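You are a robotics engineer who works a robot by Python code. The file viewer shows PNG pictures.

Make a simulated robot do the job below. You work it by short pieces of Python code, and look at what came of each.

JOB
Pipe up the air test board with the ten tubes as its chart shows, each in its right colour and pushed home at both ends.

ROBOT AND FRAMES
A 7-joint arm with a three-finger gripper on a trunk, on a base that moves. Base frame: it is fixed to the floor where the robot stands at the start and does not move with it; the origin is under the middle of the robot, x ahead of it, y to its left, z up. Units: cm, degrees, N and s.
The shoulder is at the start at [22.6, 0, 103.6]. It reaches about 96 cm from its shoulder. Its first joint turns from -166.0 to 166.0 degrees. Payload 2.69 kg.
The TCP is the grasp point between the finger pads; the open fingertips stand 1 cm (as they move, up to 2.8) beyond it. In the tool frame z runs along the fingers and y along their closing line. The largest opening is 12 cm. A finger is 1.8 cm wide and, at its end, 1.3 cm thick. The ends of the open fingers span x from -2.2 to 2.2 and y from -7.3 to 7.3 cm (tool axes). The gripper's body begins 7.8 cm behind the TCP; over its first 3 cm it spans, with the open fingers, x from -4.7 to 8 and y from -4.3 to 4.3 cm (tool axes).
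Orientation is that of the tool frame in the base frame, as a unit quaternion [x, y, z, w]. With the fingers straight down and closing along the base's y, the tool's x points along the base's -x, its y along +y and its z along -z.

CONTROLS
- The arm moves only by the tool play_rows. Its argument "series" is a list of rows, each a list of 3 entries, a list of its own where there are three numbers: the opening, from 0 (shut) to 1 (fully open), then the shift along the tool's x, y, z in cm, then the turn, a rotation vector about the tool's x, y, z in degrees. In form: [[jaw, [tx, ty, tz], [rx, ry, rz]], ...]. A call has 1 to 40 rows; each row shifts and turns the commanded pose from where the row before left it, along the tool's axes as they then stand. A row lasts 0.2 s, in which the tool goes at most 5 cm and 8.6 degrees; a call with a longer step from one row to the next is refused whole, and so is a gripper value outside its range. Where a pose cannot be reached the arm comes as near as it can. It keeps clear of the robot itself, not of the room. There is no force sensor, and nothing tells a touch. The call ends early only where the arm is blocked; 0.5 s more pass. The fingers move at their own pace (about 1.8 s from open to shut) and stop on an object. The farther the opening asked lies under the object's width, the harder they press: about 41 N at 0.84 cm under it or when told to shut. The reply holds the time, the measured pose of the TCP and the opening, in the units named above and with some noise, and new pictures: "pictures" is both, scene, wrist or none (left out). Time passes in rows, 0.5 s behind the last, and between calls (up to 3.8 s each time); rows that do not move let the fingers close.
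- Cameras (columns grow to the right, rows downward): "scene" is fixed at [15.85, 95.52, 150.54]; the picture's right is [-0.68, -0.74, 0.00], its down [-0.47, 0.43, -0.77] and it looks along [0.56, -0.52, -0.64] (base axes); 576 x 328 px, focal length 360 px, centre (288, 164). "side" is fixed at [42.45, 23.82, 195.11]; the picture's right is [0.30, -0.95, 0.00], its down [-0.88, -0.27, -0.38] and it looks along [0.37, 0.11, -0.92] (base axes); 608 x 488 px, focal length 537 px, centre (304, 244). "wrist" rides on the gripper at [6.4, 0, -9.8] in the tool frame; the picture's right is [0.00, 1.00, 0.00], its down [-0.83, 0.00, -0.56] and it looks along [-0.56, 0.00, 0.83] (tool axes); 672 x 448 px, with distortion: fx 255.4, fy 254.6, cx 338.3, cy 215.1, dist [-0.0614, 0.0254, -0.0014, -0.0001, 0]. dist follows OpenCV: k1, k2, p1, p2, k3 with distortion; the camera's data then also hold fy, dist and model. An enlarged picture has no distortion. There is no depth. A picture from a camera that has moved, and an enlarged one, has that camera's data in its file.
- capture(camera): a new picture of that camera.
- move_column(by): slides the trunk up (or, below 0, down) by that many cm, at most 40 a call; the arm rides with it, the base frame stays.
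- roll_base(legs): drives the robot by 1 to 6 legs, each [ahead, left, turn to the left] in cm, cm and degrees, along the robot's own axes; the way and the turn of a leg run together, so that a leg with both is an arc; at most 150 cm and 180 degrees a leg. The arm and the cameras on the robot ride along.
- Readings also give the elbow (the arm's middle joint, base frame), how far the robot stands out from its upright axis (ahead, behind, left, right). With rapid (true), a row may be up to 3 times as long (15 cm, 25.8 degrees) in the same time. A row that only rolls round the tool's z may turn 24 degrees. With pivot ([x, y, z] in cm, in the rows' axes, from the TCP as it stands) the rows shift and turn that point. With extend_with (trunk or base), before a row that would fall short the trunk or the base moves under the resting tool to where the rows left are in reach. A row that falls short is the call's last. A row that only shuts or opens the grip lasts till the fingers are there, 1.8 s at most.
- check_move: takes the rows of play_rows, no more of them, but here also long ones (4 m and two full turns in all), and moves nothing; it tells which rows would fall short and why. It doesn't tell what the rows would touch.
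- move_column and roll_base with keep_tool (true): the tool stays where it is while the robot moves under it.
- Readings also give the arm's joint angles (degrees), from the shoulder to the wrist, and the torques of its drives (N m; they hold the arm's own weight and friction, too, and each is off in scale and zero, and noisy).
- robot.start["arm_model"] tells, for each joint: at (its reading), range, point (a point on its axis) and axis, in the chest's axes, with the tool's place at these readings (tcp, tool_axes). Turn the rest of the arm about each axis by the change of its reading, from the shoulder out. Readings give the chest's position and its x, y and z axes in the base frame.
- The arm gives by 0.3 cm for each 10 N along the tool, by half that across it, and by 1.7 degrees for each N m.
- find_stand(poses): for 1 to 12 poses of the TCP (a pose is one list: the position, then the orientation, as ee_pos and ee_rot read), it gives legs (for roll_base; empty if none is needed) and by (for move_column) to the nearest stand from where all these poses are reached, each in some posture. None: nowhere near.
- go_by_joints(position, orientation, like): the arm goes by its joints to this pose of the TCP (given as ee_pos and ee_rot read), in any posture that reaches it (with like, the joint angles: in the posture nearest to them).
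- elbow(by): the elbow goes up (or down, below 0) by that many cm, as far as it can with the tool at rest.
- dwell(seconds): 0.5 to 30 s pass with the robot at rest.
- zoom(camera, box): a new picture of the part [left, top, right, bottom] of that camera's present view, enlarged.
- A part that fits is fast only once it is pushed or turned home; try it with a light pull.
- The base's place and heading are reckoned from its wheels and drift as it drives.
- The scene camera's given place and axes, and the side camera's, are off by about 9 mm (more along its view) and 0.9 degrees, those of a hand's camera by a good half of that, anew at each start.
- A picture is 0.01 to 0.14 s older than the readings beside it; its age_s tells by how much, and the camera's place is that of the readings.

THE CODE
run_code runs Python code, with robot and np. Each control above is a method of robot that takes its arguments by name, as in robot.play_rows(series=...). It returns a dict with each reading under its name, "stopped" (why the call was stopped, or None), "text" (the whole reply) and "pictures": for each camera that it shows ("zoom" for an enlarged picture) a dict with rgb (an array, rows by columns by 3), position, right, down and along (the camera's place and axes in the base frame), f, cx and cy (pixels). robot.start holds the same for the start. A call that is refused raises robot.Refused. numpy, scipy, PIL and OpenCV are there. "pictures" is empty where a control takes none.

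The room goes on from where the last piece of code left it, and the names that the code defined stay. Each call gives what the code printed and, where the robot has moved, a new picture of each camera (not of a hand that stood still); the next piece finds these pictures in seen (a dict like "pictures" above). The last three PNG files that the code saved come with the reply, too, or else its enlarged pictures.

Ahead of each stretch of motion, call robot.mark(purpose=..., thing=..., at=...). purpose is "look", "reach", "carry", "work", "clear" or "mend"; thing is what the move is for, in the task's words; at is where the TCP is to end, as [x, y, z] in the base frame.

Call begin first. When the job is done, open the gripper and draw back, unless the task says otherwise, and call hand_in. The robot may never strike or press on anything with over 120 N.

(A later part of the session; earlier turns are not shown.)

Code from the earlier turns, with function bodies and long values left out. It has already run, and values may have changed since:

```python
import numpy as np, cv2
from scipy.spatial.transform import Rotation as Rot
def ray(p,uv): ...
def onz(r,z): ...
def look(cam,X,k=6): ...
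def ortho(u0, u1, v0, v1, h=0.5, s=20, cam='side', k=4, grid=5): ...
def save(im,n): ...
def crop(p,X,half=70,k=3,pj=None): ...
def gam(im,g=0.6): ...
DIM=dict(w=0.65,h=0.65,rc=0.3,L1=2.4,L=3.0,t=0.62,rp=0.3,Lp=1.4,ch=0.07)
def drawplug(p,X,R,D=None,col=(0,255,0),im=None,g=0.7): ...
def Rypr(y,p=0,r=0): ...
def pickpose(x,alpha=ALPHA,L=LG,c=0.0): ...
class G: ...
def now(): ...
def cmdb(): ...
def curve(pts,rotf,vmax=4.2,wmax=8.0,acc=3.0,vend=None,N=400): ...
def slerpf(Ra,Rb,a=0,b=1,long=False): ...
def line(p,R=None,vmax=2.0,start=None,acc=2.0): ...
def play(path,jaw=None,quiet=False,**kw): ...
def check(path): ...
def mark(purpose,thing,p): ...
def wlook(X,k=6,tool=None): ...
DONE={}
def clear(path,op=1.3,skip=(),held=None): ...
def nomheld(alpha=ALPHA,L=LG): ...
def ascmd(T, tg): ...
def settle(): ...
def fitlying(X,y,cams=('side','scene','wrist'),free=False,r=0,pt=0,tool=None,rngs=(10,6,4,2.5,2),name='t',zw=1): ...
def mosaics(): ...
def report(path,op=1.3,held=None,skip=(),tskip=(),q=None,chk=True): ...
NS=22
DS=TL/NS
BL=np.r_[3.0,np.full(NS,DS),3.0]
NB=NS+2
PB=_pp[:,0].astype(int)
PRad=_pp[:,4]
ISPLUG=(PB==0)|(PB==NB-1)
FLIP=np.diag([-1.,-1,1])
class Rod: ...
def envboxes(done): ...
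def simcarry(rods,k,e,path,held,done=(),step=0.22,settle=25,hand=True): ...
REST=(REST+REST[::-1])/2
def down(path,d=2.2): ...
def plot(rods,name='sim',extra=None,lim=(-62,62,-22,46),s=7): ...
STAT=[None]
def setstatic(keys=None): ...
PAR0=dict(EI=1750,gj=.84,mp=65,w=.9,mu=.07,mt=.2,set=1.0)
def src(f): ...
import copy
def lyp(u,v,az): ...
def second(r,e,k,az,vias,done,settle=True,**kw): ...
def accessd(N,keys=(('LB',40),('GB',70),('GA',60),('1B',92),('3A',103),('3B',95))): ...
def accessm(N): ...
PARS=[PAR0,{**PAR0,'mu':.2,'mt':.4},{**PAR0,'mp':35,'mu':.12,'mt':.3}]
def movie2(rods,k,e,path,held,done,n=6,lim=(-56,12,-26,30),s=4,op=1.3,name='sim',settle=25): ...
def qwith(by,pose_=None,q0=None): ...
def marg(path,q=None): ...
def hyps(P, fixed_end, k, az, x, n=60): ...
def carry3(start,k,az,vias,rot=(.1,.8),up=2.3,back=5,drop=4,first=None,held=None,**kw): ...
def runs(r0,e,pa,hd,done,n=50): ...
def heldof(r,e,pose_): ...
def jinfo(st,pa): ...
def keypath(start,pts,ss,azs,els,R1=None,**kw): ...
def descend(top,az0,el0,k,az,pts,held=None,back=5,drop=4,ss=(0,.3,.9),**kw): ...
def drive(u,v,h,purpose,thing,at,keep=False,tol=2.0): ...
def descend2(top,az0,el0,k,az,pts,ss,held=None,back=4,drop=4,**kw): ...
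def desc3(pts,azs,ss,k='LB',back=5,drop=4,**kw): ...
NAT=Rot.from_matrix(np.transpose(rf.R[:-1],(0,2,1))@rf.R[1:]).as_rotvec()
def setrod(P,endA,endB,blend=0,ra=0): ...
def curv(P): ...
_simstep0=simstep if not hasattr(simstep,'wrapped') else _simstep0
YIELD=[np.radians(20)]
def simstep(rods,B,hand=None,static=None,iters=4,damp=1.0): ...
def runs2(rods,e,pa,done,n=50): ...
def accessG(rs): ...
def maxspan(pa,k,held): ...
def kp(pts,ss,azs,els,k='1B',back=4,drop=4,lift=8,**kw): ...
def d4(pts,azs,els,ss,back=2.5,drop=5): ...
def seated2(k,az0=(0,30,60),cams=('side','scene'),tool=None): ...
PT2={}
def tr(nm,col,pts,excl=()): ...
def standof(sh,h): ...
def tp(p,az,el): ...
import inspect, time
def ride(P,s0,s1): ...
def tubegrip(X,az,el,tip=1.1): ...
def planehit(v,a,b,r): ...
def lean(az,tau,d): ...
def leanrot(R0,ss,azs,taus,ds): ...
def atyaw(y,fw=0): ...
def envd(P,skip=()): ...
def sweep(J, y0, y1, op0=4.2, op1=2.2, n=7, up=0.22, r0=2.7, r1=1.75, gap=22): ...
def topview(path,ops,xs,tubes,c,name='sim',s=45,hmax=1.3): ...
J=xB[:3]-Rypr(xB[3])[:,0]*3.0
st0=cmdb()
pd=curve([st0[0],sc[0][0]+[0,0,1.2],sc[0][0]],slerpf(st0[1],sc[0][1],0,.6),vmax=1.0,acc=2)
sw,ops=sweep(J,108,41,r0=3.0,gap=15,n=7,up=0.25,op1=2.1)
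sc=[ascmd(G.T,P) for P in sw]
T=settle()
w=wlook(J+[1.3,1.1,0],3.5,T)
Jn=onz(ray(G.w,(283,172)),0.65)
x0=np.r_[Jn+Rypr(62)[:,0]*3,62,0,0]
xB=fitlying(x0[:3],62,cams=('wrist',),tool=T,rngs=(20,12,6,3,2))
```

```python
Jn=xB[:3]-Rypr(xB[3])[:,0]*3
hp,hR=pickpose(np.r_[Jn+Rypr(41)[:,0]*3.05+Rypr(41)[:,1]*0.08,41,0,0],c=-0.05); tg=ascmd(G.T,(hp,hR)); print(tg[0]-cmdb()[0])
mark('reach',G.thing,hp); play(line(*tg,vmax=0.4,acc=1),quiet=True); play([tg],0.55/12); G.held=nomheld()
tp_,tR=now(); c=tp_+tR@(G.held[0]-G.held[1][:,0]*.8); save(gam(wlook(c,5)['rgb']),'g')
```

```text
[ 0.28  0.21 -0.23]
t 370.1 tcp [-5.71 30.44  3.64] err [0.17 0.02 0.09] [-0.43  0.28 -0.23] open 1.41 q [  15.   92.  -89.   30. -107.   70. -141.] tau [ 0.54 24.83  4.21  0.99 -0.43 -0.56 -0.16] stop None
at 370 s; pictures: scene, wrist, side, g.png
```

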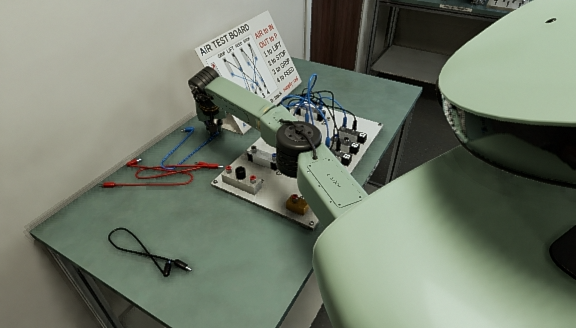

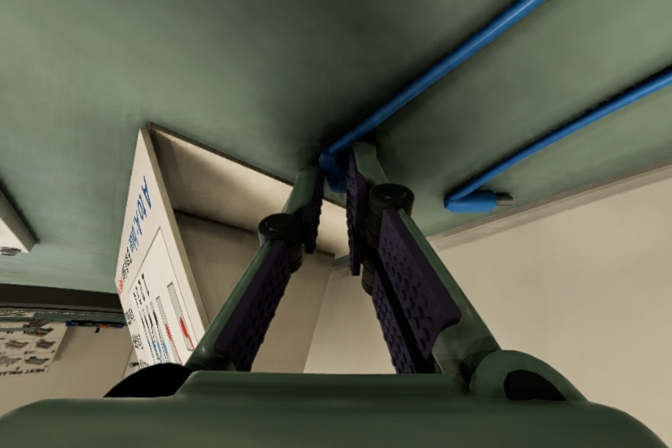

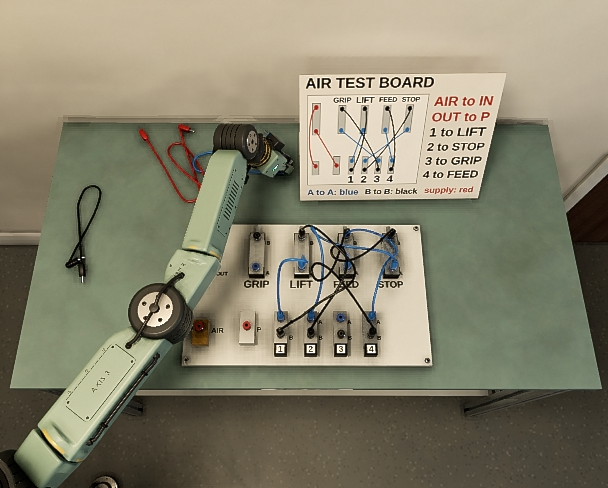

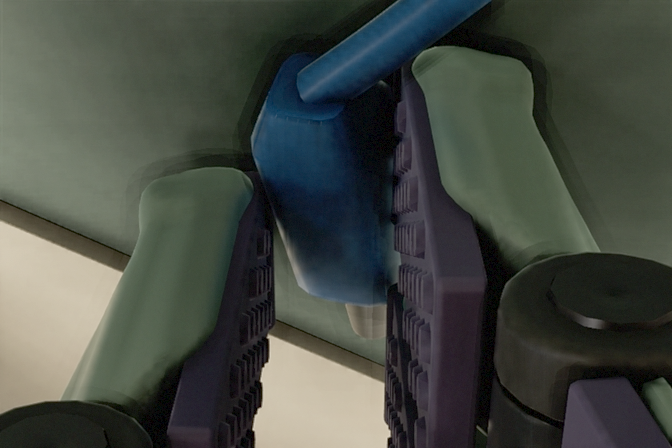

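```python
T=settle(); xB2=fitlying(xB[:3]+[.2,-.3,0],50,cams=('wrist',),tool=T,rngs=(20,12,6,3,2),free=True,zw=30)
print('plug in tool',T[1].T@(xB2[:3]-T[0]),'dir',T[1].T@Rypr(*xB2[3:])[:,0],'nominal',nomheld()[0],nomheld()[1][:,0]); print(DIM)
```

```text
plug [-4.37 31.95  0.64 48.69  8.14 13.86] hand off [-0.    0.    0.03] sd [0.06 0.06 0.02 0.21 0.32 1.38] rms 0.38
plug in tool [-0.35  0.21  3.56] dir [-0.8   0.13  0.59] nominal [-0.75  0.    3.64] [-0.88  0.    0.47]
{'w': 0.65, 'h': 0.65, 'rc': 0.39, 'L1': 2.44, 'L': 3.0, 't': 0.61, 'rp': 0.3, 'Lp': 1.38, 'ch': 0.07}
at 370 s; pictures: t.png
```

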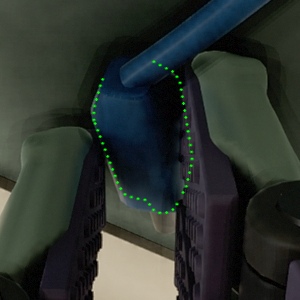

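```python
ims=[]
for r_,fr in ((0,False),(15,False),(-15,False),(10,True)):
    x_=fitlying(xB2[:3],49,cams=('wrist',),tool=T,rngs=(12,6,3,2),free=fr,r=r_,zw=30,pt=0)
    print('   in tool',T[1].T@(x_[:3]-T[0]),T[1].T@Rypr(*x_[3:])[:,0])
    ims.append(drawplug(crop(G.V[0],x_[:3]-Rypr(x_[3])[:,0]*1.2,105,3),x_[:3],Rypr(*x_[3:]),DIM,g=.5))
save(np.vstack([np.hstack(ims[:2]),np.hstack(ims[2:])]),'t')
```

```text
plug [-4.1  32.17  0.64 49.24  0.01  0.01] hand off [-0.  0.  0.] sd [0.06 0.06 0.   0.22 0.1  0.1 ] rms 0.43
   in tool [-0.66  0.19  3.73] [-0.87  0.14  0.46]
plug [-4.18 32.24  0.65 51.37 -0.02 15.  ] hand off [-0.    0.   -0.04] sd [0.06 0.05 0.   0.24 0.1  0.1 ] rms 0.38
   in tool [-0.65  0.3   3.72] [-0.87  0.18  0.46]
plug [ -4.11  32.16   0.64  48.08   0.   -15.01] hand off [-0.    0.    0.01] sd [0.06 0.05 0.   0.17 0.1  0.1 ] rms 0.4
   in tool [-0.64  0.19  3.72] [-0.88  0.12  0.47]
plug [-4.44 31.91  0.65 48.87  7.95  9.3 ] hand off [-0.    0.   -0.03] sd [0.06 0.06 0.02 0.24 0.47 1.99] rms 0.37
   in tool [-0.28  0.21  3.52] [-0.8   0.13  0.58]
at 370 s; pictures: t.png
```

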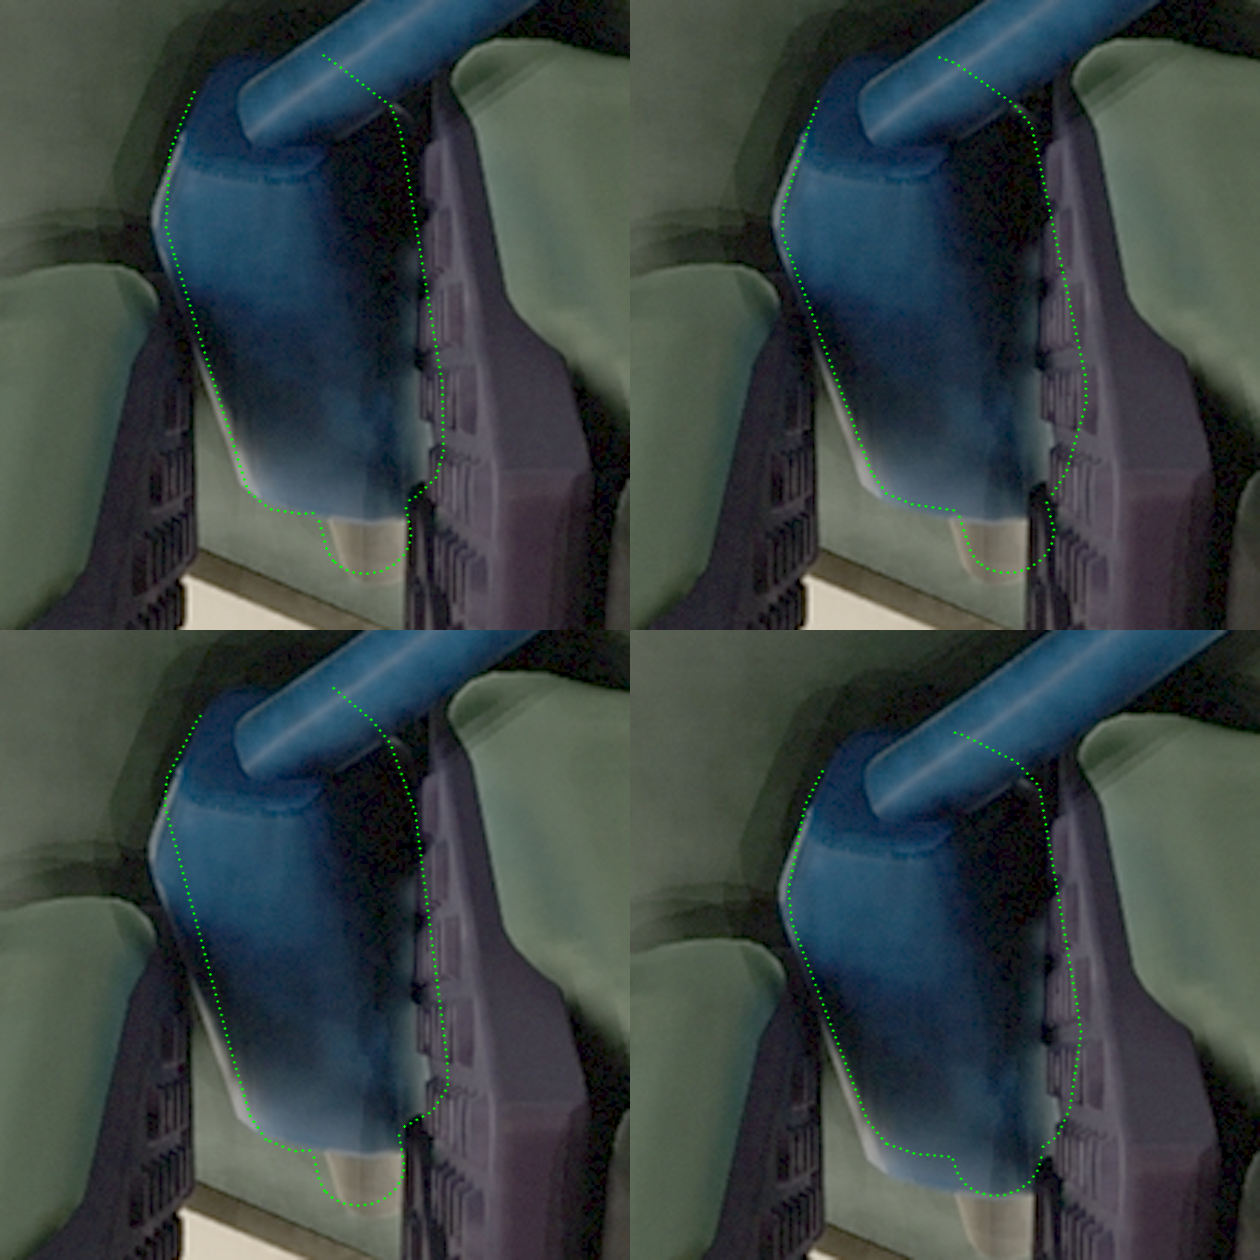

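```python
G.held=(np.array([-0.66,0.19,3.73]),T[1].T@Rypr(49)); HB4=G.held
for k in ('B4','R1','R2'): print(k,np.round(PT2[k][[0,1,-2,-1]],1).tolist(), round(np.linalg.norm(np.diff(PT2[k],axis=0),axis=1).sum(),1))
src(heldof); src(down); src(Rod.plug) ; print(YIELD, FLIP)
G.M=mosaics(); save(ortho(-46,-14,14,46,s=28,k=6,cam='scene'),'o1')
```

```text
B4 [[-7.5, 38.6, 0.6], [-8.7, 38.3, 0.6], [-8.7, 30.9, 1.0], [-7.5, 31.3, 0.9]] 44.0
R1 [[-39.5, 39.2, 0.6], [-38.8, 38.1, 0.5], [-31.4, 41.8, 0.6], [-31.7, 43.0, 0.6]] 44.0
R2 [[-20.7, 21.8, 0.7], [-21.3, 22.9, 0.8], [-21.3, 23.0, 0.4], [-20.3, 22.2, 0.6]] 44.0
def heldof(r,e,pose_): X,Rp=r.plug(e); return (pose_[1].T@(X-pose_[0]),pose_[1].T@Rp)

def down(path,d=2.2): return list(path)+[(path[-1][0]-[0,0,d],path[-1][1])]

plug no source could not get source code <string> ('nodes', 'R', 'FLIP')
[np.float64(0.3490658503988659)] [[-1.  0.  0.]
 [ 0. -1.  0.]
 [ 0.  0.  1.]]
at 370 s; pictures: o1.png
```

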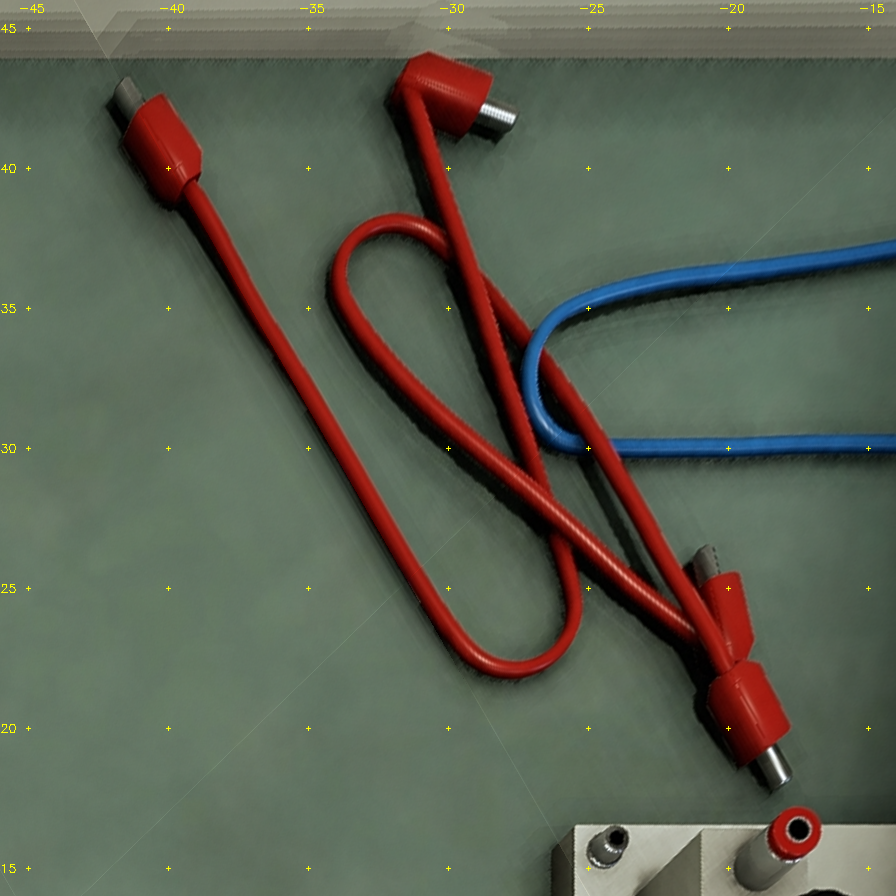

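```python
BALL=[True]
def simstep(rods,B,hand=None,static=None,iters=4,damp=1.0):
    out=_simstep0(rods,B,hand,static,iters,damp)
    for r in rods:
        if r.rest is None: r.rest=Rot.from_rotvec(NAT).as_matrix()
        d=Rot.from_matrix(np.transpose(r.rest,(0,2,1))@np.transpose(r.R[:-1],(0,2,1))@r.R[1:]).as_rotvec(); d[:,0]=0; m=np.linalg.norm(d,axis=1)
        Y=np.full(len(m),YIELD[0])
        if getattr(r,'ball',False): Y[[0,-1]]=0.004
        if (m>Y).any(): r.rest=r.rest@Rot.from_rotvec(d*(np.maximum(m-Y,0)/(m+1e-9)*.6)[:,None]).as_matrix()
    return out
def lyrod(P,ya,yb,ball=True,blend=0.3):
    ea=(P[0]+Rypr(ya)[:,0]*3,Rypr(ya)); eb=(P[-1]+Rypr(yb)[:,0]*3,Rypr(yb)); r=setrod(P,ea,eb,blend); r0=setrod(P,ea,eb,0); r.rest[[0,-1]]=r0.rest[[0,-1]]; r.fix={}; r.ball=ball; return r
P=PT2['B4'].copy(); w_=np.linspace(0,1,36)[:,None]; P=P+np.clip((w_-.55)/.45,0,1)*(np.array([-6.06,29.9,.65])-P[-1]); P[0,2]=.65
rB=lyrod(P,128,49); rR1=lyrod(PT2['R1'],122,-20); rR2=lyrod(PT2['R2'],-58,100)
setstatic(); B_=envboxes(DONE); heap=[rB,rR1,rR2]
for r in heap: print(np.round(r.nodes()[:,2],1))
h2=copy.deepcopy(heap); t0=time.time()
for i in range(20): simstep(h2,B_,static=STAT[0])
print(time.time()-t0,[np.abs(a.nodes()-b.nodes()).max().round(2) for a,b in zip(heap,h2)])
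plot(h2,lim=(-50,0,10,46),s=14)
```

```text
[0.6 0.6 0.5 0.5 0.4 0.3 0.3 0.3 0.3 0.3 0.4 0.6 0.9 1.1 1.  0.7 0.3 0.2 0.2 0.2 0.4 0.7 0.7 0.7 0.7]
[0.6 0.6 0.5 0.4 0.3 0.3 0.3 0.3 0.4 0.4 0.4 0.3 0.2 0.2 0.2 0.2 0.2 0.3 0.4 0.5 0.6 0.7 0.7 0.6 0.6]
[0.7 0.7 0.9 1.1 1.3 1.1 0.8 0.5 0.2 0.2 0.2 0.2 0.3 0.6 0.8 0.9 1.  1.  1.1 0.9 0.7 0.5 0.4 0.6 0.6]
0.4521138668060303 [np.float64(0.73), np.float64(0.71), np.float64(1.08)]
at 370 s; pictures: sim.png
```

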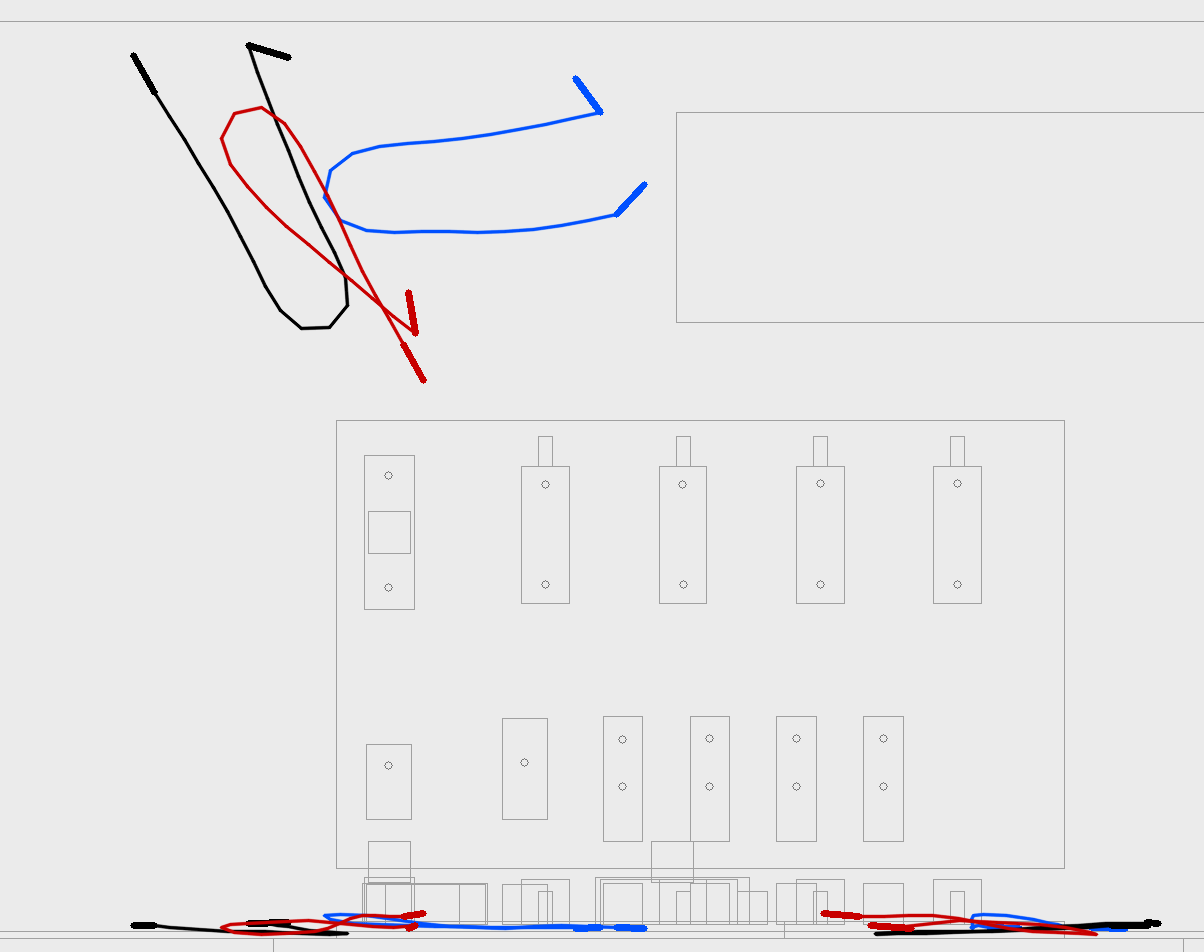

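```python
st0=cmdb(); p0,R0=st0
def cand(pts,ss,azs,els): return keypath(st0,[p0+[-.5,-1,4],*pts],ss,[221]+azs,[118]+els)
CAND={'up':cand([(-14,26,22),(-22,20,44)],[.05,.5,1],[170,110],[100,50]),
      'SE':cand([(-10,19,11),(-14,6,18),(-24,0,42)],[.05,.5,1],[140,95],[90,45]),
      'SW':cand([(-14,17,11),(-28,8,14),(-38,0,24),(-38,0,42)],[.05,.45,1],[120,80],[90,45]),
      'NW':cand([(-16,34,16),(-28,32,30),(-34,18,44)],[.05,.5,1],[170,110],[100,50])}
ims=[]; RES={}
for k,pa in CAND.items():
    rs=copy.deepcopy(h2); t0=time.time()
    im=movie2(rs,0,'b',[st0]+pa,heldof(rs[0],'b',st0),DONE,n=6,lim=(-50,2,-8,46),s=4,name=None,settle=15); ims.append(im); RES[k]=rs
    print(k,round(time.time()-t0),[r.nodes()[:,2].max().round(1) for r in rs],[np.abs(a.nodes()-b.nodes()).max().round(1) for a,b in zip(rs[1:],h2[1:])])
save(np.vstack(ims),'sim')
```

```text
up 5 [np.float64(54.6), np.float64(1.2), np.float64(2.5)] [np.float64(0.4), np.float64(1.1)]
SE 6 [np.float64(54.3), np.float64(1.2), np.float64(2.5)] [np.float64(0.4), np.float64(1.2)]
SW 7 [np.float64(55.1), np.float64(1.3), np.float64(2.6)] [np.float64(0.4), np.float64(1.2)]
NW 7 [np.float64(51.9), np.float64(1.2), np.float64(2.5)] [np.float64(0.4), np.float64(1.1)]
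at 370 s; pictures: sim.png
```

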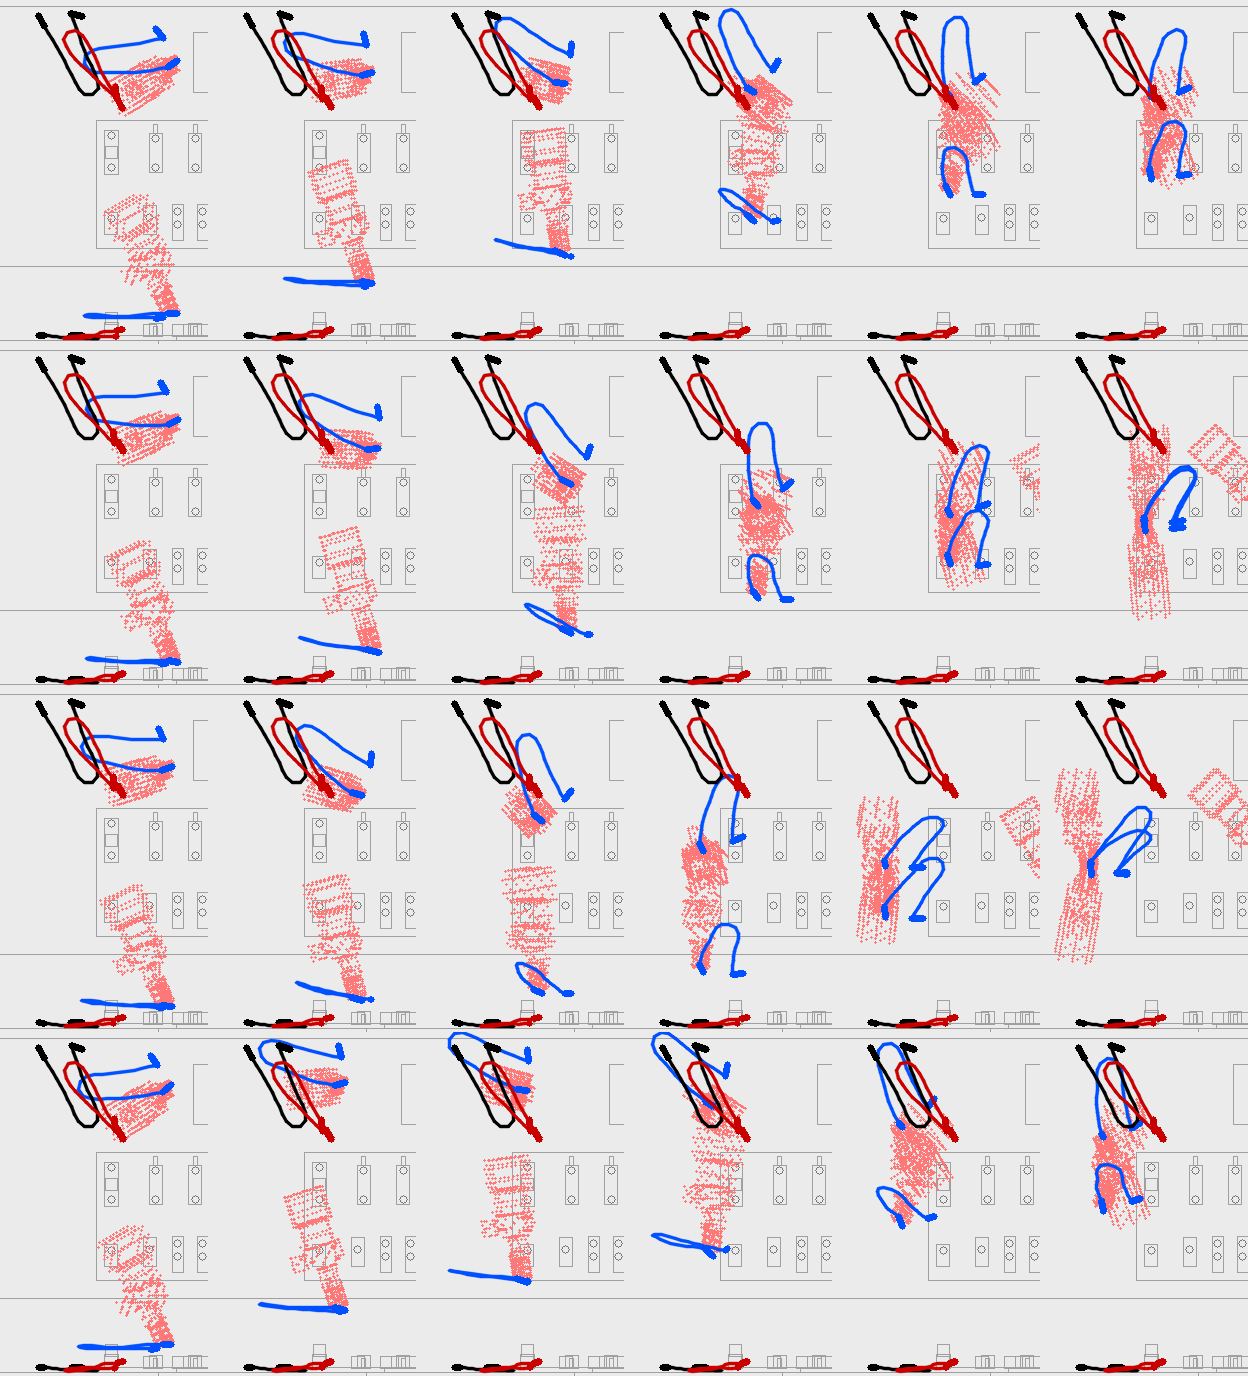

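```python
print(Rod.par, PAR0, PARS, rB.__dict__.keys(), getattr(rB,'par',None))
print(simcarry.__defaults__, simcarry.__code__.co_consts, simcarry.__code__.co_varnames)
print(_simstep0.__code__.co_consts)
```

```text
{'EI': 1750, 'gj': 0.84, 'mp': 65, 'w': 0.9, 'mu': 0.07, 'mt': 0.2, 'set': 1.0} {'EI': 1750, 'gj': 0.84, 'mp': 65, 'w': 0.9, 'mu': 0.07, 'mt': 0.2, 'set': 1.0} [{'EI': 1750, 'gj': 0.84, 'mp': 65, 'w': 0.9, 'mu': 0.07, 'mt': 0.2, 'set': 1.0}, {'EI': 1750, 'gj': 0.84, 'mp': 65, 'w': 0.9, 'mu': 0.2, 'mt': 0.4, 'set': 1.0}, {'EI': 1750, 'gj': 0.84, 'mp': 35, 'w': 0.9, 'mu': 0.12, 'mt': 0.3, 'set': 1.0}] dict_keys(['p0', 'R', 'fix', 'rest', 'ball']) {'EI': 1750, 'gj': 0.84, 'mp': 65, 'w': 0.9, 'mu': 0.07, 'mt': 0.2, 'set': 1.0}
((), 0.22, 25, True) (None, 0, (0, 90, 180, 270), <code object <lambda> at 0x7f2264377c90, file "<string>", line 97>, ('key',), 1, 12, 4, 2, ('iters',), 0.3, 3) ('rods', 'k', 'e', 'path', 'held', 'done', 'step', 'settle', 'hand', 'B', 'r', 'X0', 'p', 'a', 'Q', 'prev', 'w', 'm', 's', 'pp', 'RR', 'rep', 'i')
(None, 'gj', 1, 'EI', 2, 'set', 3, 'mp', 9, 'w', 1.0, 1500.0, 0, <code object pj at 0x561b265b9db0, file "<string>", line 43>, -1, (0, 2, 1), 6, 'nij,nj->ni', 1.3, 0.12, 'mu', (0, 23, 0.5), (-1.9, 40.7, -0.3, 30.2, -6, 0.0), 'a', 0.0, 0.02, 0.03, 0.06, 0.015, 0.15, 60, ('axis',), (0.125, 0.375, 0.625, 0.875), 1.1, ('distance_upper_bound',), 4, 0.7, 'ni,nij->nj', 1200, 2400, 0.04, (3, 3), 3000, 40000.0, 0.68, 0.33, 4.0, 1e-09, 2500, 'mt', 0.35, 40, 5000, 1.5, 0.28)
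at 370 s; pictures: none, as the robot has not moved
```

```python
print(NB, np.shape(PB), np.shape(BL), np.shape(REST), np.shape(ISPLUG), np.shape(PRad), DS, NS)
print(PB if np.size(PB)<200 else PB[:5], BL)
r=copy.deepcopy(RES['up'][0]); print(r.fix.keys())
for i in range(200):
    o=simstep([r],B_,static=STAT[0])
    if i%40==0: print(i,o,r.nodes()[0].round(1))
```

```text
24 (62,) (24,) (23,) (62,) (62,) 2.0 22
[ 0  0  0  0  0  0  0  0  0 23 23 23 23 23 23 23 23 23  1  1  2  2  3  3  4  4  5  5  6  6  7  7  8  8  9  9 10 10 11 11 12 12 13 13 14 14 15 15 16 16 17 17 18
 18 19 19 20 20 21 21 22 22] [3. 2. 2. 2. 2. 2. 2. 2. 2. 2. 2. 2. 2. 2. 2. 2. 2. 2. 2. 2. 2. 2. 2. 3.]
dict_keys(['b'])
0 0.006032251943208639 [-12.7  24.1  41.3]
40 0.00016602774296172617 [-12.7  23.6  41.7]
80 4.604464490607569e-06 [-12.7  23.6  41.7]
120 1.2796407045329522e-07 [-12.7  23.6  41.7]
160 3.5581035774630405e-09 [-12.7  23.6  41.7]
at 370 s; pictures: none, as the robot has not moved
```

```python
import dis, io
s=io.StringIO(); dis.dis(_simstep0,file=s,depth=0); L=s.getvalue().split('\n')
out=[]
for l in L:
    t=l.split()
    if not t: out.append('\n'); continue
    if '(' in l: out.append(l[l.index('(')+1:l.rindex(')')].replace('NULL + ','').replace('NULL|self + ',''))
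    elif 'BINARY_SUBSCR' in l: out.append('[]')
    elif 'CALL' in l: out.append('()')
    if 'STORE' in l: out.append('=;')
print(' '.join(out)[:7000]); print(ISPLUG.astype(int), PRad[:20])
```

```text
nd 
 
 Rod par par =; np array + NULL|self par 'gj' [] 1 1 () par 'EI' [] * DS / K =; rexp + NULL np c_ np zeros + NULL|self NB 1 - 2 () REST par 'set' [] * [] () Rr =; 3 3 NB * + nd =; len + NULL rods () n =; 
 np where + NULL|self ISPLUG par 'mp' [] 9 / par get + NULL|self 'w' 1.0 () () m =; 1500.0 kc, rods =; r to L3 r, r =; pts + NULL|self r nodes + NULL|self () () to L2 X0 =; r =; 0 mv =; 
 nd <code object pj at 0x561b265b9db0, file "<string>", line 43> closure pj =; 
 range + NULL iters () to L56 it =; 
 np zeros + NULL|self n nd * n nd * () Hs =; np zeros + NULL|self n nd * () gs =; rods r to L8 r, r =; nodes + NULL|self () to L7 NN =; r =; 
 enumerate + NULL rods () to L39 k =; r =; 
 Hs k nd * k 1 + nd * k nd * k 1 + nd * [] H =; gs k nd * k 1 + nd * g =; NN k [] N =; r pts + NULL|self N () P =; pj N P PB () J =; P X0 k [] - dX =; 
 r R None -1 r rest to L11 Rr to L12 r rest @ Rq =; rlog + NULL np transpose + NULL|self Rq (0, 2, 1) () r R 1 None @ () e =; Rq K None None None [] np transpose + NULL|self Rq (0, 2, 1) () * @ Kw =; g 6 None np einsum + NULL|self 'nij,nj->ni' Rq e K * () ravel + NULL|self () += =; 
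 range + NULL NB 1 - () to L14 i =; H 6 3 i * + 9 3 i * + 6 3 i * + 9 3 i * + [] Kw i [] 1.3 * += =; to L13 
 np tile + NULL|self np eye + NULL|self 3 () 0.12 * damp * len + NULL P () 1 1 () W =; dX 0.12 * damp * F =; F None None 2 [] m, r rest None * += =; 
 boxsd + NULL P B () par 'mu' [] + cs =; 
 boxsd + NULL P (0, 23, 0.5) - RCH @ np array + NULL|self (-1.9, 40.7, -0.3, 30.2, -6, 0.0) () () i =; d =; nn =; cs append + NULL|self i d nn RCH T @ par 'mu' [] () 
 hand to L21 
 boxsd + NULL P hand 0 [] - hand 1 [] @ hand 2 [] () i =; d =; nn =; ISPLUG i [] np isin + NULL|self PB i [] r fix e_ to L19 e_ =; e_ 'a' bool(==) to L17 0 to L18 NB 1 - to L16 e_ =; () | ok =; cs append + NULL|self i ok [] d ok [] nn ok [] hand 1 [] T @ 0.0 () 
 cs to L29 i =; d =; nn =; mu =; 
 PRad i [] d - 0.02 + pen =; pen 0 > np isin + NULL|self PB i [] r fix e_ to L27 e_ =; e_ 'a' bool(==) to L25 0 to L26 NB 1 - to L24 e_ =; () & ok =; i ok [] pen ok [] nn ok [] nn =; pen =; i =; 
 kc np where + NULL|self pen 0.03 < pen 2 ** 0.06 / pen 0.015 - () * fn =; kc np clip + NULL|self pen 0.03 / 0.15 1 () * kn =; nn None None None None None [] nn None None None None None [] * o =; dX i [] nn dX i [] nn * sum + NULL|self 1 () None None None [] * - dt =; 
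 mu np minimum + NULL|self fn 60 () * np maximum + NULL|self np linalg norm + NULL|self dt 1 ('axis',) () 0.02 () / w =; 
 np add at + NULL|self F i fn None None None [] nn * w None None None [] dt * + () np add at + NULL|self W i kn None None None None [] o * w None None None None [] np eye + NULL|self 3 () o - * + () to L22 
 
 J reshape + NULL|self -1 nd () Jf =; g Jf T F ravel + NULL|self () @ += g =; H Jf T W J @ reshape + NULL|self -1 nd () @ += H =; H np eye + NULL|self nd () 3 * += H =; 
 STAT 0 [] to L34 
 STAT 0 [] query + NULL|self np vstack + NULL|self (0.125, 0.375, 0.625, 0.875) f to L32 f =; N None -1 N 1 None N None -1 - f * + to L31 f =; () PD =; 1.1 ('distance_upper_bound',) () dd =; jj =; np tile + NULL|self np arange + NULL|self NB () 4 () bb =; np where + NULL|self bb 0 == bb NB 1 - == | 1.0 0.7 () dd - pen =; np nonzero + NULL|self pen 0 > () 0 [] ok =; 
 len + NULL ok () to L34 
 PD ok [] STAT 0 [] data jj ok [] [] - dd ok None [] / nn =; np einsum + NULL|self 'ni,nij->nj' nn pj N PD ok [] bb ok [] () () v =; g v T 1200 pen ok [] 2 ** * @ -= g =; H v T v 2400 * np maximum + NULL|self pen ok [] 0.04 () None None None [] * @ += H =; 
 r fix items + NULL|self () to L38 e_ =; X =; Rp =; 
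 r plug + NULL|self e_ () x =; Rc =; e_ 'a' bool(==) to L36 0 to L37 NB 1 - b =; pj N x None [] np array + NULL|self b () () 0 [] Jx =; np c_ np zeros + NULL|self (3, 3) () np kron + NULL|self np arange + NULL|self NB () b <= None [] np eye + NULL|self 3 () () [] Jr =; 
 g 3000 Jx T * x X - @ 40000.0 Jr T * rlog + NULL Rc Rp T @ () @ + += g =; H 3000 Jx T * Jx @ 40000.0 Jr T * Jr @ + += H =; to L35 
 to L10 
 
 np vstack + NULL|self NN N to L42 N =; N None -1 to L41 N =; () A =; np vstack + NULL|self NN N to L46 N =; np diff + NULL|self N 0 ('axis',) () to L45 N =; () U =; np repeat + NULL|self np arange + NULL|self n () NB () own =; np tile + NULL|self np arange + NULL|self NB () n () bi =; np where + NULL|self bi 0 == bi NB 1 - == | 0.68 0.33 () rad =; 
 it 0 bool(==) to L48 A U U0 =; A0 =; 
 A U 2 / + C =; np nonzero + NULL|self np triu + NULL|self np linalg norm + NULL|self C None None None [] C None [] - -1 ('axis',) () 4.0 < 1 () () i =; j =; own i [] own j [] != np abs + NULL|self bi i [] bi j [] - () 2 > | ok =; i ok [] j ok [] j =; i =; 
 len + NULL i () to L51 
 segdist + NULL A i [] U i [] A j [] U j [] () s_ =; t_ =; A i [] U i [] s_ None None None [] * + pa =; A j [] U j [] t_ None None None [] * + pb =; np linalg norm + NULL|self pa pb - 1 ('axis',) () d =; rad i [] rad j [] + d - pen =; 
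 np nonzero + NULL|self pen 0 > () 0 [] to L50 a =; 
 pa a [] pb a [] - d a [] 1e-09 + / nn =; np zeros + NULL|self 3 n nd * () V =; own i a [] [] own j a [] [] kb =; ka =; 
 V None None ka nd * ka 1 + nd * [] pj NN ka [] pa a [] None [] bi i a [] [] None [] () 0 [] += =; V None None kb nd * kb 1 + nd * [] pj NN kb [] pb a [] None [] bi j a [] [] None [] () 0 [] -= =; 
 2500 pen a [] 2 ** * fn =; pa a [] pb a [] - A0 i a [] [] U0 i a [] [] s_ a [] * + A0 j a [] [] - U0 j a [] [] t_ a [] * - - rel =; rel nn rel nn @ * -= rel =; par get + NULL|self 'mt' 0.35 () min + NULL fn 40 () * max + NULL np linalg norm + NULL|self rel () 0.02 () / w =; np outer + NULL|self nn nn () o =; 
 np nonzero + NULL|self np abs + NULL|self V () sum + NULL|self 0 () () 0 [] z =; V None None z [] V =; gs z [] V T nn fn * w rel * + @ += =; Hs np ix_ + NULL|self z z () [] V T o 5000 * max + NULL pen a [] 0.04 () * w np eye + NULL|self 3 () o - * + @ V @ += =; to L49 
 
 np linalg solve + NULL|self Hs gs () dq =; 
 enumerate + NULL rods () to L55 k =; r =; 
 dq k nd * k 1 + nd * d =; np cumsum + NULL|self d 3 None reshape + NULL|self -1 3 () 0 () w =; d None 3 np vstack + NULL|self np zeros + NULL|self 3 () np cumsum + NULL|self np cross + NULL|self w r R None None None None 0 [] BL None None None [] * () 0 () () + dn =; 
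 max + NULL np linalg norm + NULL|self dn 1 ('axis',) () max + NULL|self () np abs + NULL|self w () max + NULL|self () 1.5 * () mx =; min + NULL 1 0.28 mx 1e-09 + / () sc =; r p0 d None 3 sc * + r p0 =; rexp + NULL w sc * () r R @ r R =; it iters 1 - bool(==) to L53 max + NULL mv mx () to L54 0 mv =; to L52 
 to L5 
 
 mv 
 
 r =; 
 
 r =; 
 
 e_ =; 
 
 e_ =; 
 
 f =; 
 
 N =; 
 
 N =; 

[1 1 1 1 1 1 1 1 1 1 1 1 1 1 1 1 1 1 0 0 0 0 0 0 0 0 0 0 0 0 0 0 0 0 0 0 0 0 0 0 0 0 0 0 0 0 0 0 0 0 0 0 0 0 0 0 0 0 0 0 0 0] [0.33 0.33 0.33 0.33 0.33 0.33 0.33 0.33 0.3  0.33 0.33 0.33 0.33 0.33 0.33 0.33 0.33 0.3  0.25 0.25]
at 370 s; pictures: none, as the robot has not moved
```

```python
class Prox:
    # hands the solver a rod whose set shape is used but which still has its weight
    def __init__(s,r): s.__dict__['r']=r; s.__dict__['c']=[0]
    def __getattr__(s,a):
        if a=='rest': s.c[0]+=1; return None if s.c[0]%3==0 else s.r.rest
        return getattr(s.r,a)
    def __setattr__(s,a,v): setattr(s.r,a,v)
def simstep(rods,B,hand=None,static=None,iters=4,damp=1.0):
    for r in rods:
        if r.rest is None: r.rest=Rot.from_rotvec(NAT).as_matrix()
    out=_simstep0([Prox(r) if getattr(r,'heavy',True) else r for r in rods],B,hand,static,iters,damp)
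    for r in rods:
        d=Rot.from_matrix(np.transpose(r.rest,(0,2,1))@np.transpose(r.R[:-1],(0,2,1))@r.R[1:]).as_rotvec(); d[:,0]=0; m=np.linalg.norm(d,axis=1)
        Y=np.full(len(m),YIELD[0])
        if getattr(r,'ball',False): Y[[0,-1]]=0.004
        if (m>Y).any(): r.rest=r.rest@Rot.from_rotvec(d*(np.maximum(m-Y,0)/(m+1e-9)*.6)[:,None]).as_matrix()
    return out
print(np.degrees(np.linalg.norm(NAT,axis=1)).round(0))
# open the crossings a little so that the model starts with the right over/under
P=PT2['B4'].copy(); P=P+np.clip((w_-.55)/.45,0,1)*(np.array([-6.06,29.9,.65])-P[-1]); P[0,2]=.65
def bump(P,c,h,s=2.5): P=P.copy(); g=np.exp(-0.5*np.sum((P[:,:2]-c)**2,1)/s**2); i=g.argmax(); P[:,2]+=g*(h-P[i,2]); return P
PB4=bump(bump(P,(-27,34.3),1.6,2),(-25,30),.33,1.5); PR2=bump(PT2['R2'],(-24.7,29.5),1.1,1.8)
heap=[lyrod(PB4,128,49,blend=.1),lyrod(PT2['R1'],122,-20,blend=.1),lyrod(PR2,-58,100,blend=.1)]
h2=copy.deepcopy(heap); h2[0].fix={'b':h2[0].plug('b')}
for i in range(30): simstep(h2,B_,static=STAT[0])
print([np.abs(a.nodes()-b.nodes()).max().round(2) for a,b in zip(heap,h2)])
def crossings(A,B):
    out=[]
    for i in range(len(A)-1):
        for j in range(len(B)-1):
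            M=np.c_[(A[i+1]-A[i])[:2],-(B[j+1]-B[j])[:2]]
            if abs(np.linalg.det(M))<1e-6: continue
            s,t=np.linalg.solve(M,(B[j]-A[i])[:2])
            if 0<=s<1 and 0<=t<1: out.append((i,j,round(float((A[i]+s*(A[i+1]-A[i])-B[j]-t*(B[j+1]-B[j]))[2]),2)))
    return out
print(crossings(h2[0].nodes(),h2[2].nodes()),crossings(h2[1].nodes(),h2[2].nodes()))
ims=[]; RES={}
for k,pa in CAND.items():
    rs=copy.deepcopy(h2); t0=time.time()
    im=movie2(rs,0,'b',[st0]+pa,heldof(rs[0],'b',st0),DONE,n=6,lim=(-50,2,-8,46),s=4,name=None,settle=15); ims.append(im); RES[k]=rs
    print(k,round(time.time()-t0),[r.nodes()[:,2].max().round(1) for r in rs],[np.abs(a.nodes()-b.nodes()).max().round(1) for a,b in zip(rs[1:],h2[1:])])
save(np.vstack(ims),'sim')
```

```text
[ 0.  1.  1.  0.  0.  0.  0.  0.  3. 18. 43. 54. 43. 18.  3.  0.  0.  0.  0.  0.  1.  1.  0.]
[np.float64(0.5), np.float64(0.21), np.float64(0.63)]
[(11, 7, 0.69), (13, 5, -0.65)] [(14, 19, -0.58), (20, 10, 0.57)]
up 5 [np.float64(43.3), np.float64(0.9), np.float64(1.2)] [np.float64(7.8), np.float64(19.4)]
SE 7 [np.float64(41.5), np.float64(1.0), np.float64(1.8)] [np.float64(4.8), np.float64(10.6)]
SW 8 [np.float64(41.5), np.float64(0.7), np.float64(4.4)] [np.float64(11.4), np.float64(21.0)]
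NW 7 [np.float64(43.3), np.float64(0.9), np.float64(1.5)] [np.float64(1.2), np.float64(16.8)]
at 370 s; pictures: sim.png
```

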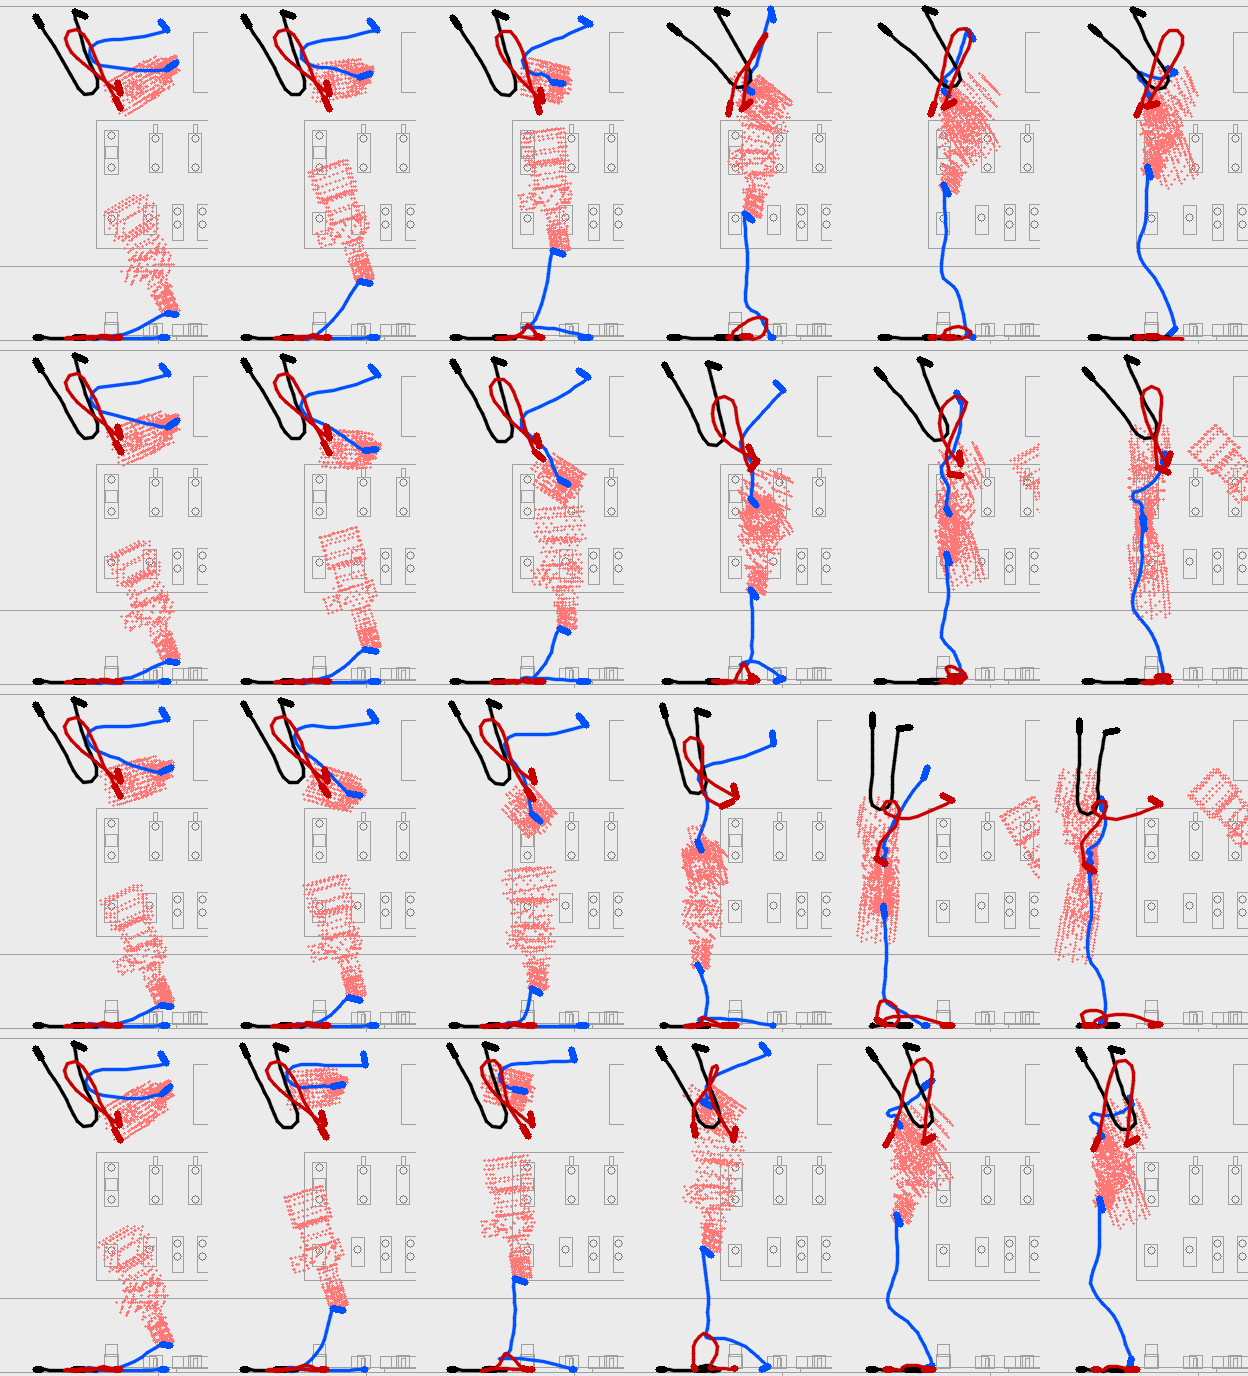

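```python
CAND={'up':cand([(-14,27,22),(-20,26,38),(-22,22,49)],[.05,.5,1],[170,100],[100,40]),
      'NW':cand([(-16,33,16),(-26,34,32),(-28,28,49)],[.05,.5,1],[170,100],[100,40]),
      'W':cand([(-18,28,14),(-32,28,28),(-34,24,49)],[.05,.5,1],[170,100],[100,40]),
      'E':cand([(-8,26,18),(-12,26,36),(-16,22,49)],[.05,.5,1],[170,100],[100,40])}
ims=[]; RES={}
for k,pa in CAND.items():
    row=[]
    for i,par in enumerate(PARS):
      for ball in (True,False):
        Rod.par=par; rs=copy.deepcopy(h2)
        for r in rs: r.ball=ball
        simcarry(rs,0,'b',[st0]+pa,heldof(rs[0],'b',st0),DONE,settle=20); RES[k,i,ball]=rs
        im=plot(rs,None,lim=(-50,2,4,46),s=4); row.append(im[:,:208].copy())
    ims.append(np.hstack(row))
Rod.par=PAR0
save(np.vstack(ims),'sim')
```

```text
at 370 s; pictures: sim.png
```

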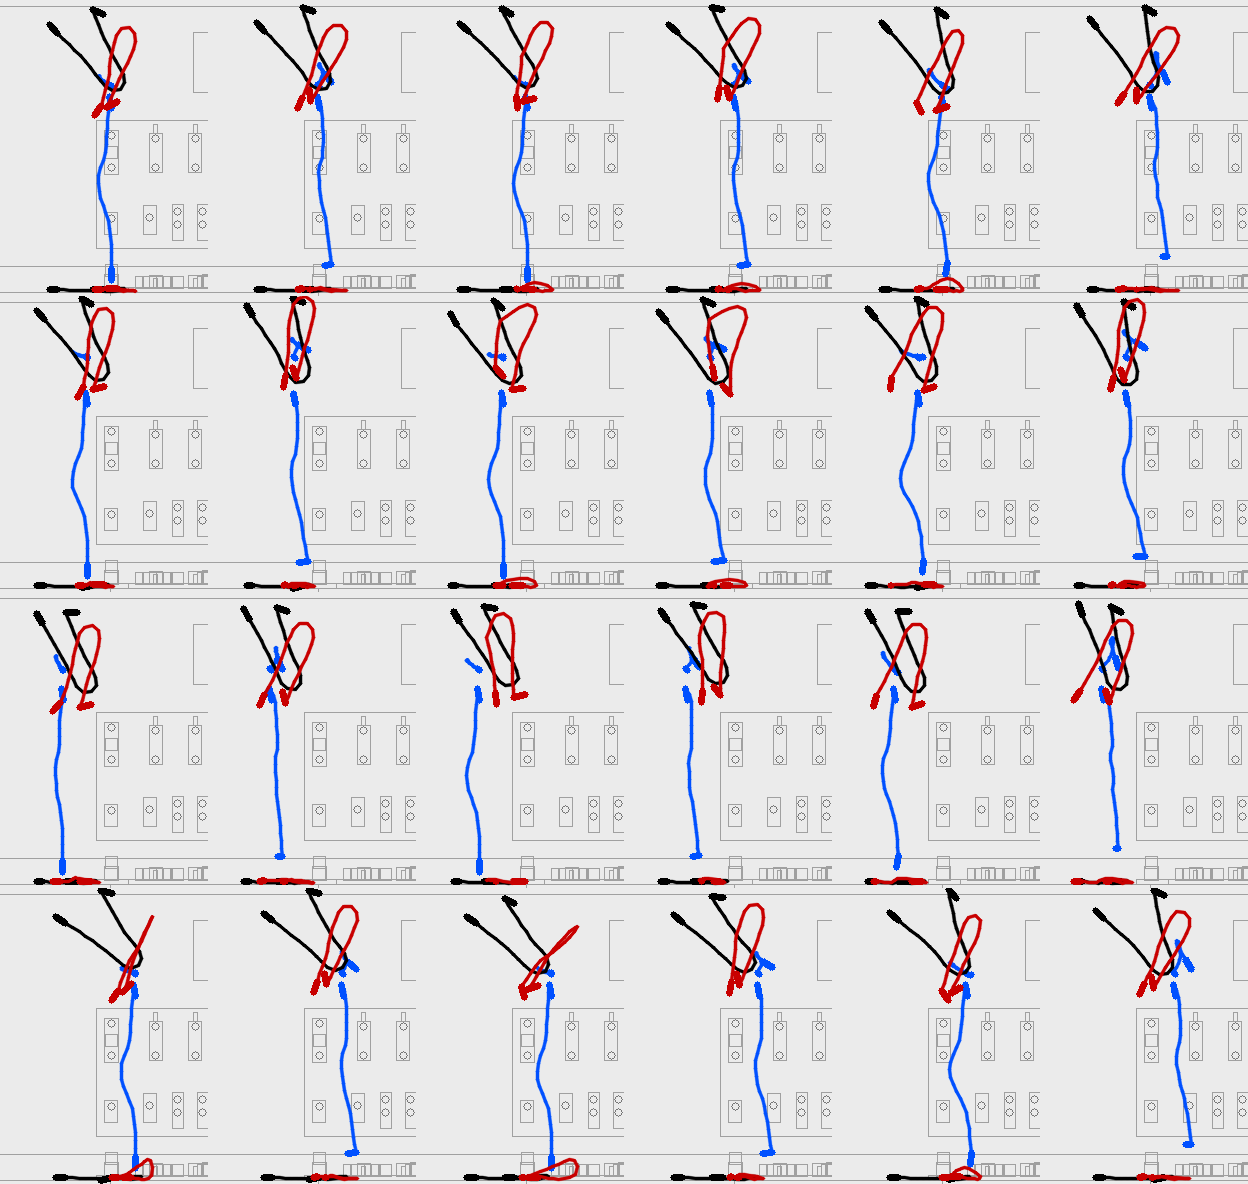

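```python
full=curve([p0,p0+[-1,-1,4.5],(-18,28,14),(-31,28,28),(-33,24,49)],leanrot(R0,[.04,.5,1],[221,160,95],[28,32,48],[41,65,85]),vmax=3.0,wmax=8)
print(len(full)); report(full,1.4,held=G.held); marg(full); print(np.round([p for p,R in full],0).tolist())
for by in (4,): marg(full,qwith(by))
```

```text
29
rows 29 every row is in reach
 env 0.4table 1.7table 3.2 4.6 6.0 7.5 8.8 10.0 11.3 12.7 14.0 14.5 14.4 14.4 14.4 14.5 14.7 14.9 15.1 15.4 15.7 16.0 16.4 16.8 17.2 17.7 18.1 18.3 18.4
 tubes 13.1 13.2 13.8 14.9 15.9 16.7 17.8 19.0 20.5 22.1 23.8 25.6 27.2 28.4 29.8 30.6 31.4 32.2 33.1 34.0 34.7 35.4 36.2 37.0 37.8 38.8 39.4 39.8 39.9
 arm to tubes 10.6 env (12.2, 'knob') margin 6.0 q end [ 23. 118. -55.  65. -99.  89.  15.] elbow 40
 arm to tubes 10.5 env (12.2, 'knob') margin 14.0 q end [  14.  108.  -38.   65. -119.  101.   11.] elbow 36
    [137.   6.  57.  32.  57.  26.  33.] end [ 23. 118. -55.  65. -99.  89.  15.] [104.  40.] lowest elbow 23
    [138.  16.  58.  32.  45.  14.  33.] end [  14.  108.  -38.   65. -119.  101.   11.] [128.  36.] lowest elbow 23
[[-6.0, 30.0, 4.0], [-7.0, 30.0, 5.0], [-8.0, 30.0, 7.0], [-9.0, 29.0, 8.0], [-11.0, 29.0, 10.0], [-12.0, 29.0, 11.0], [-14.0, 29.0, 12.0], [-16.0, 29.0, 14.0], [-17.0, 28.0, 15.0], [-19.0, 28.0, 16.0], [-20.0, 28.0, 18.0], [-22.0, 28.0, 19.0], [-23.0, 28.0, 21.0], [-25.0, 28.0, 22.0], [-26.0, 28.0, 24.0], [-27.0, 28.0, 26.0], [-28.0, 27.0, 28.0], [-29.0, 27.0, 30.0], [-30.0, 27.0, 32.0], [-30.0, 27.0, 34.0], [-31.0, 26.0, 36.0], [-31.0, 26.0, 38.0], [-32.0, 26.0, 40.0], [-32.0, 25.0, 42.0], [-32.0, 25.0, 44.0], [-33.0, 25.0, 46.0], [-33.0, 24.0, 48.0], [-33.0, 24.0, 49.0], [-33.0, 24.0, 49.0]]
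    [135.   0.  22.  32.  77.  33.  33.] end [ 28. 124. -64.  65. -87.  82.  15.] [91. 43.] lowest elbow 28
    [137.   3.  22.  32.  71.  30.  33.] end [ 25. 121. -59.  65. -93.  85.  15.] [98. 42.] lowest elbow 28
at 370 s; pictures: scene, wrist, side
```

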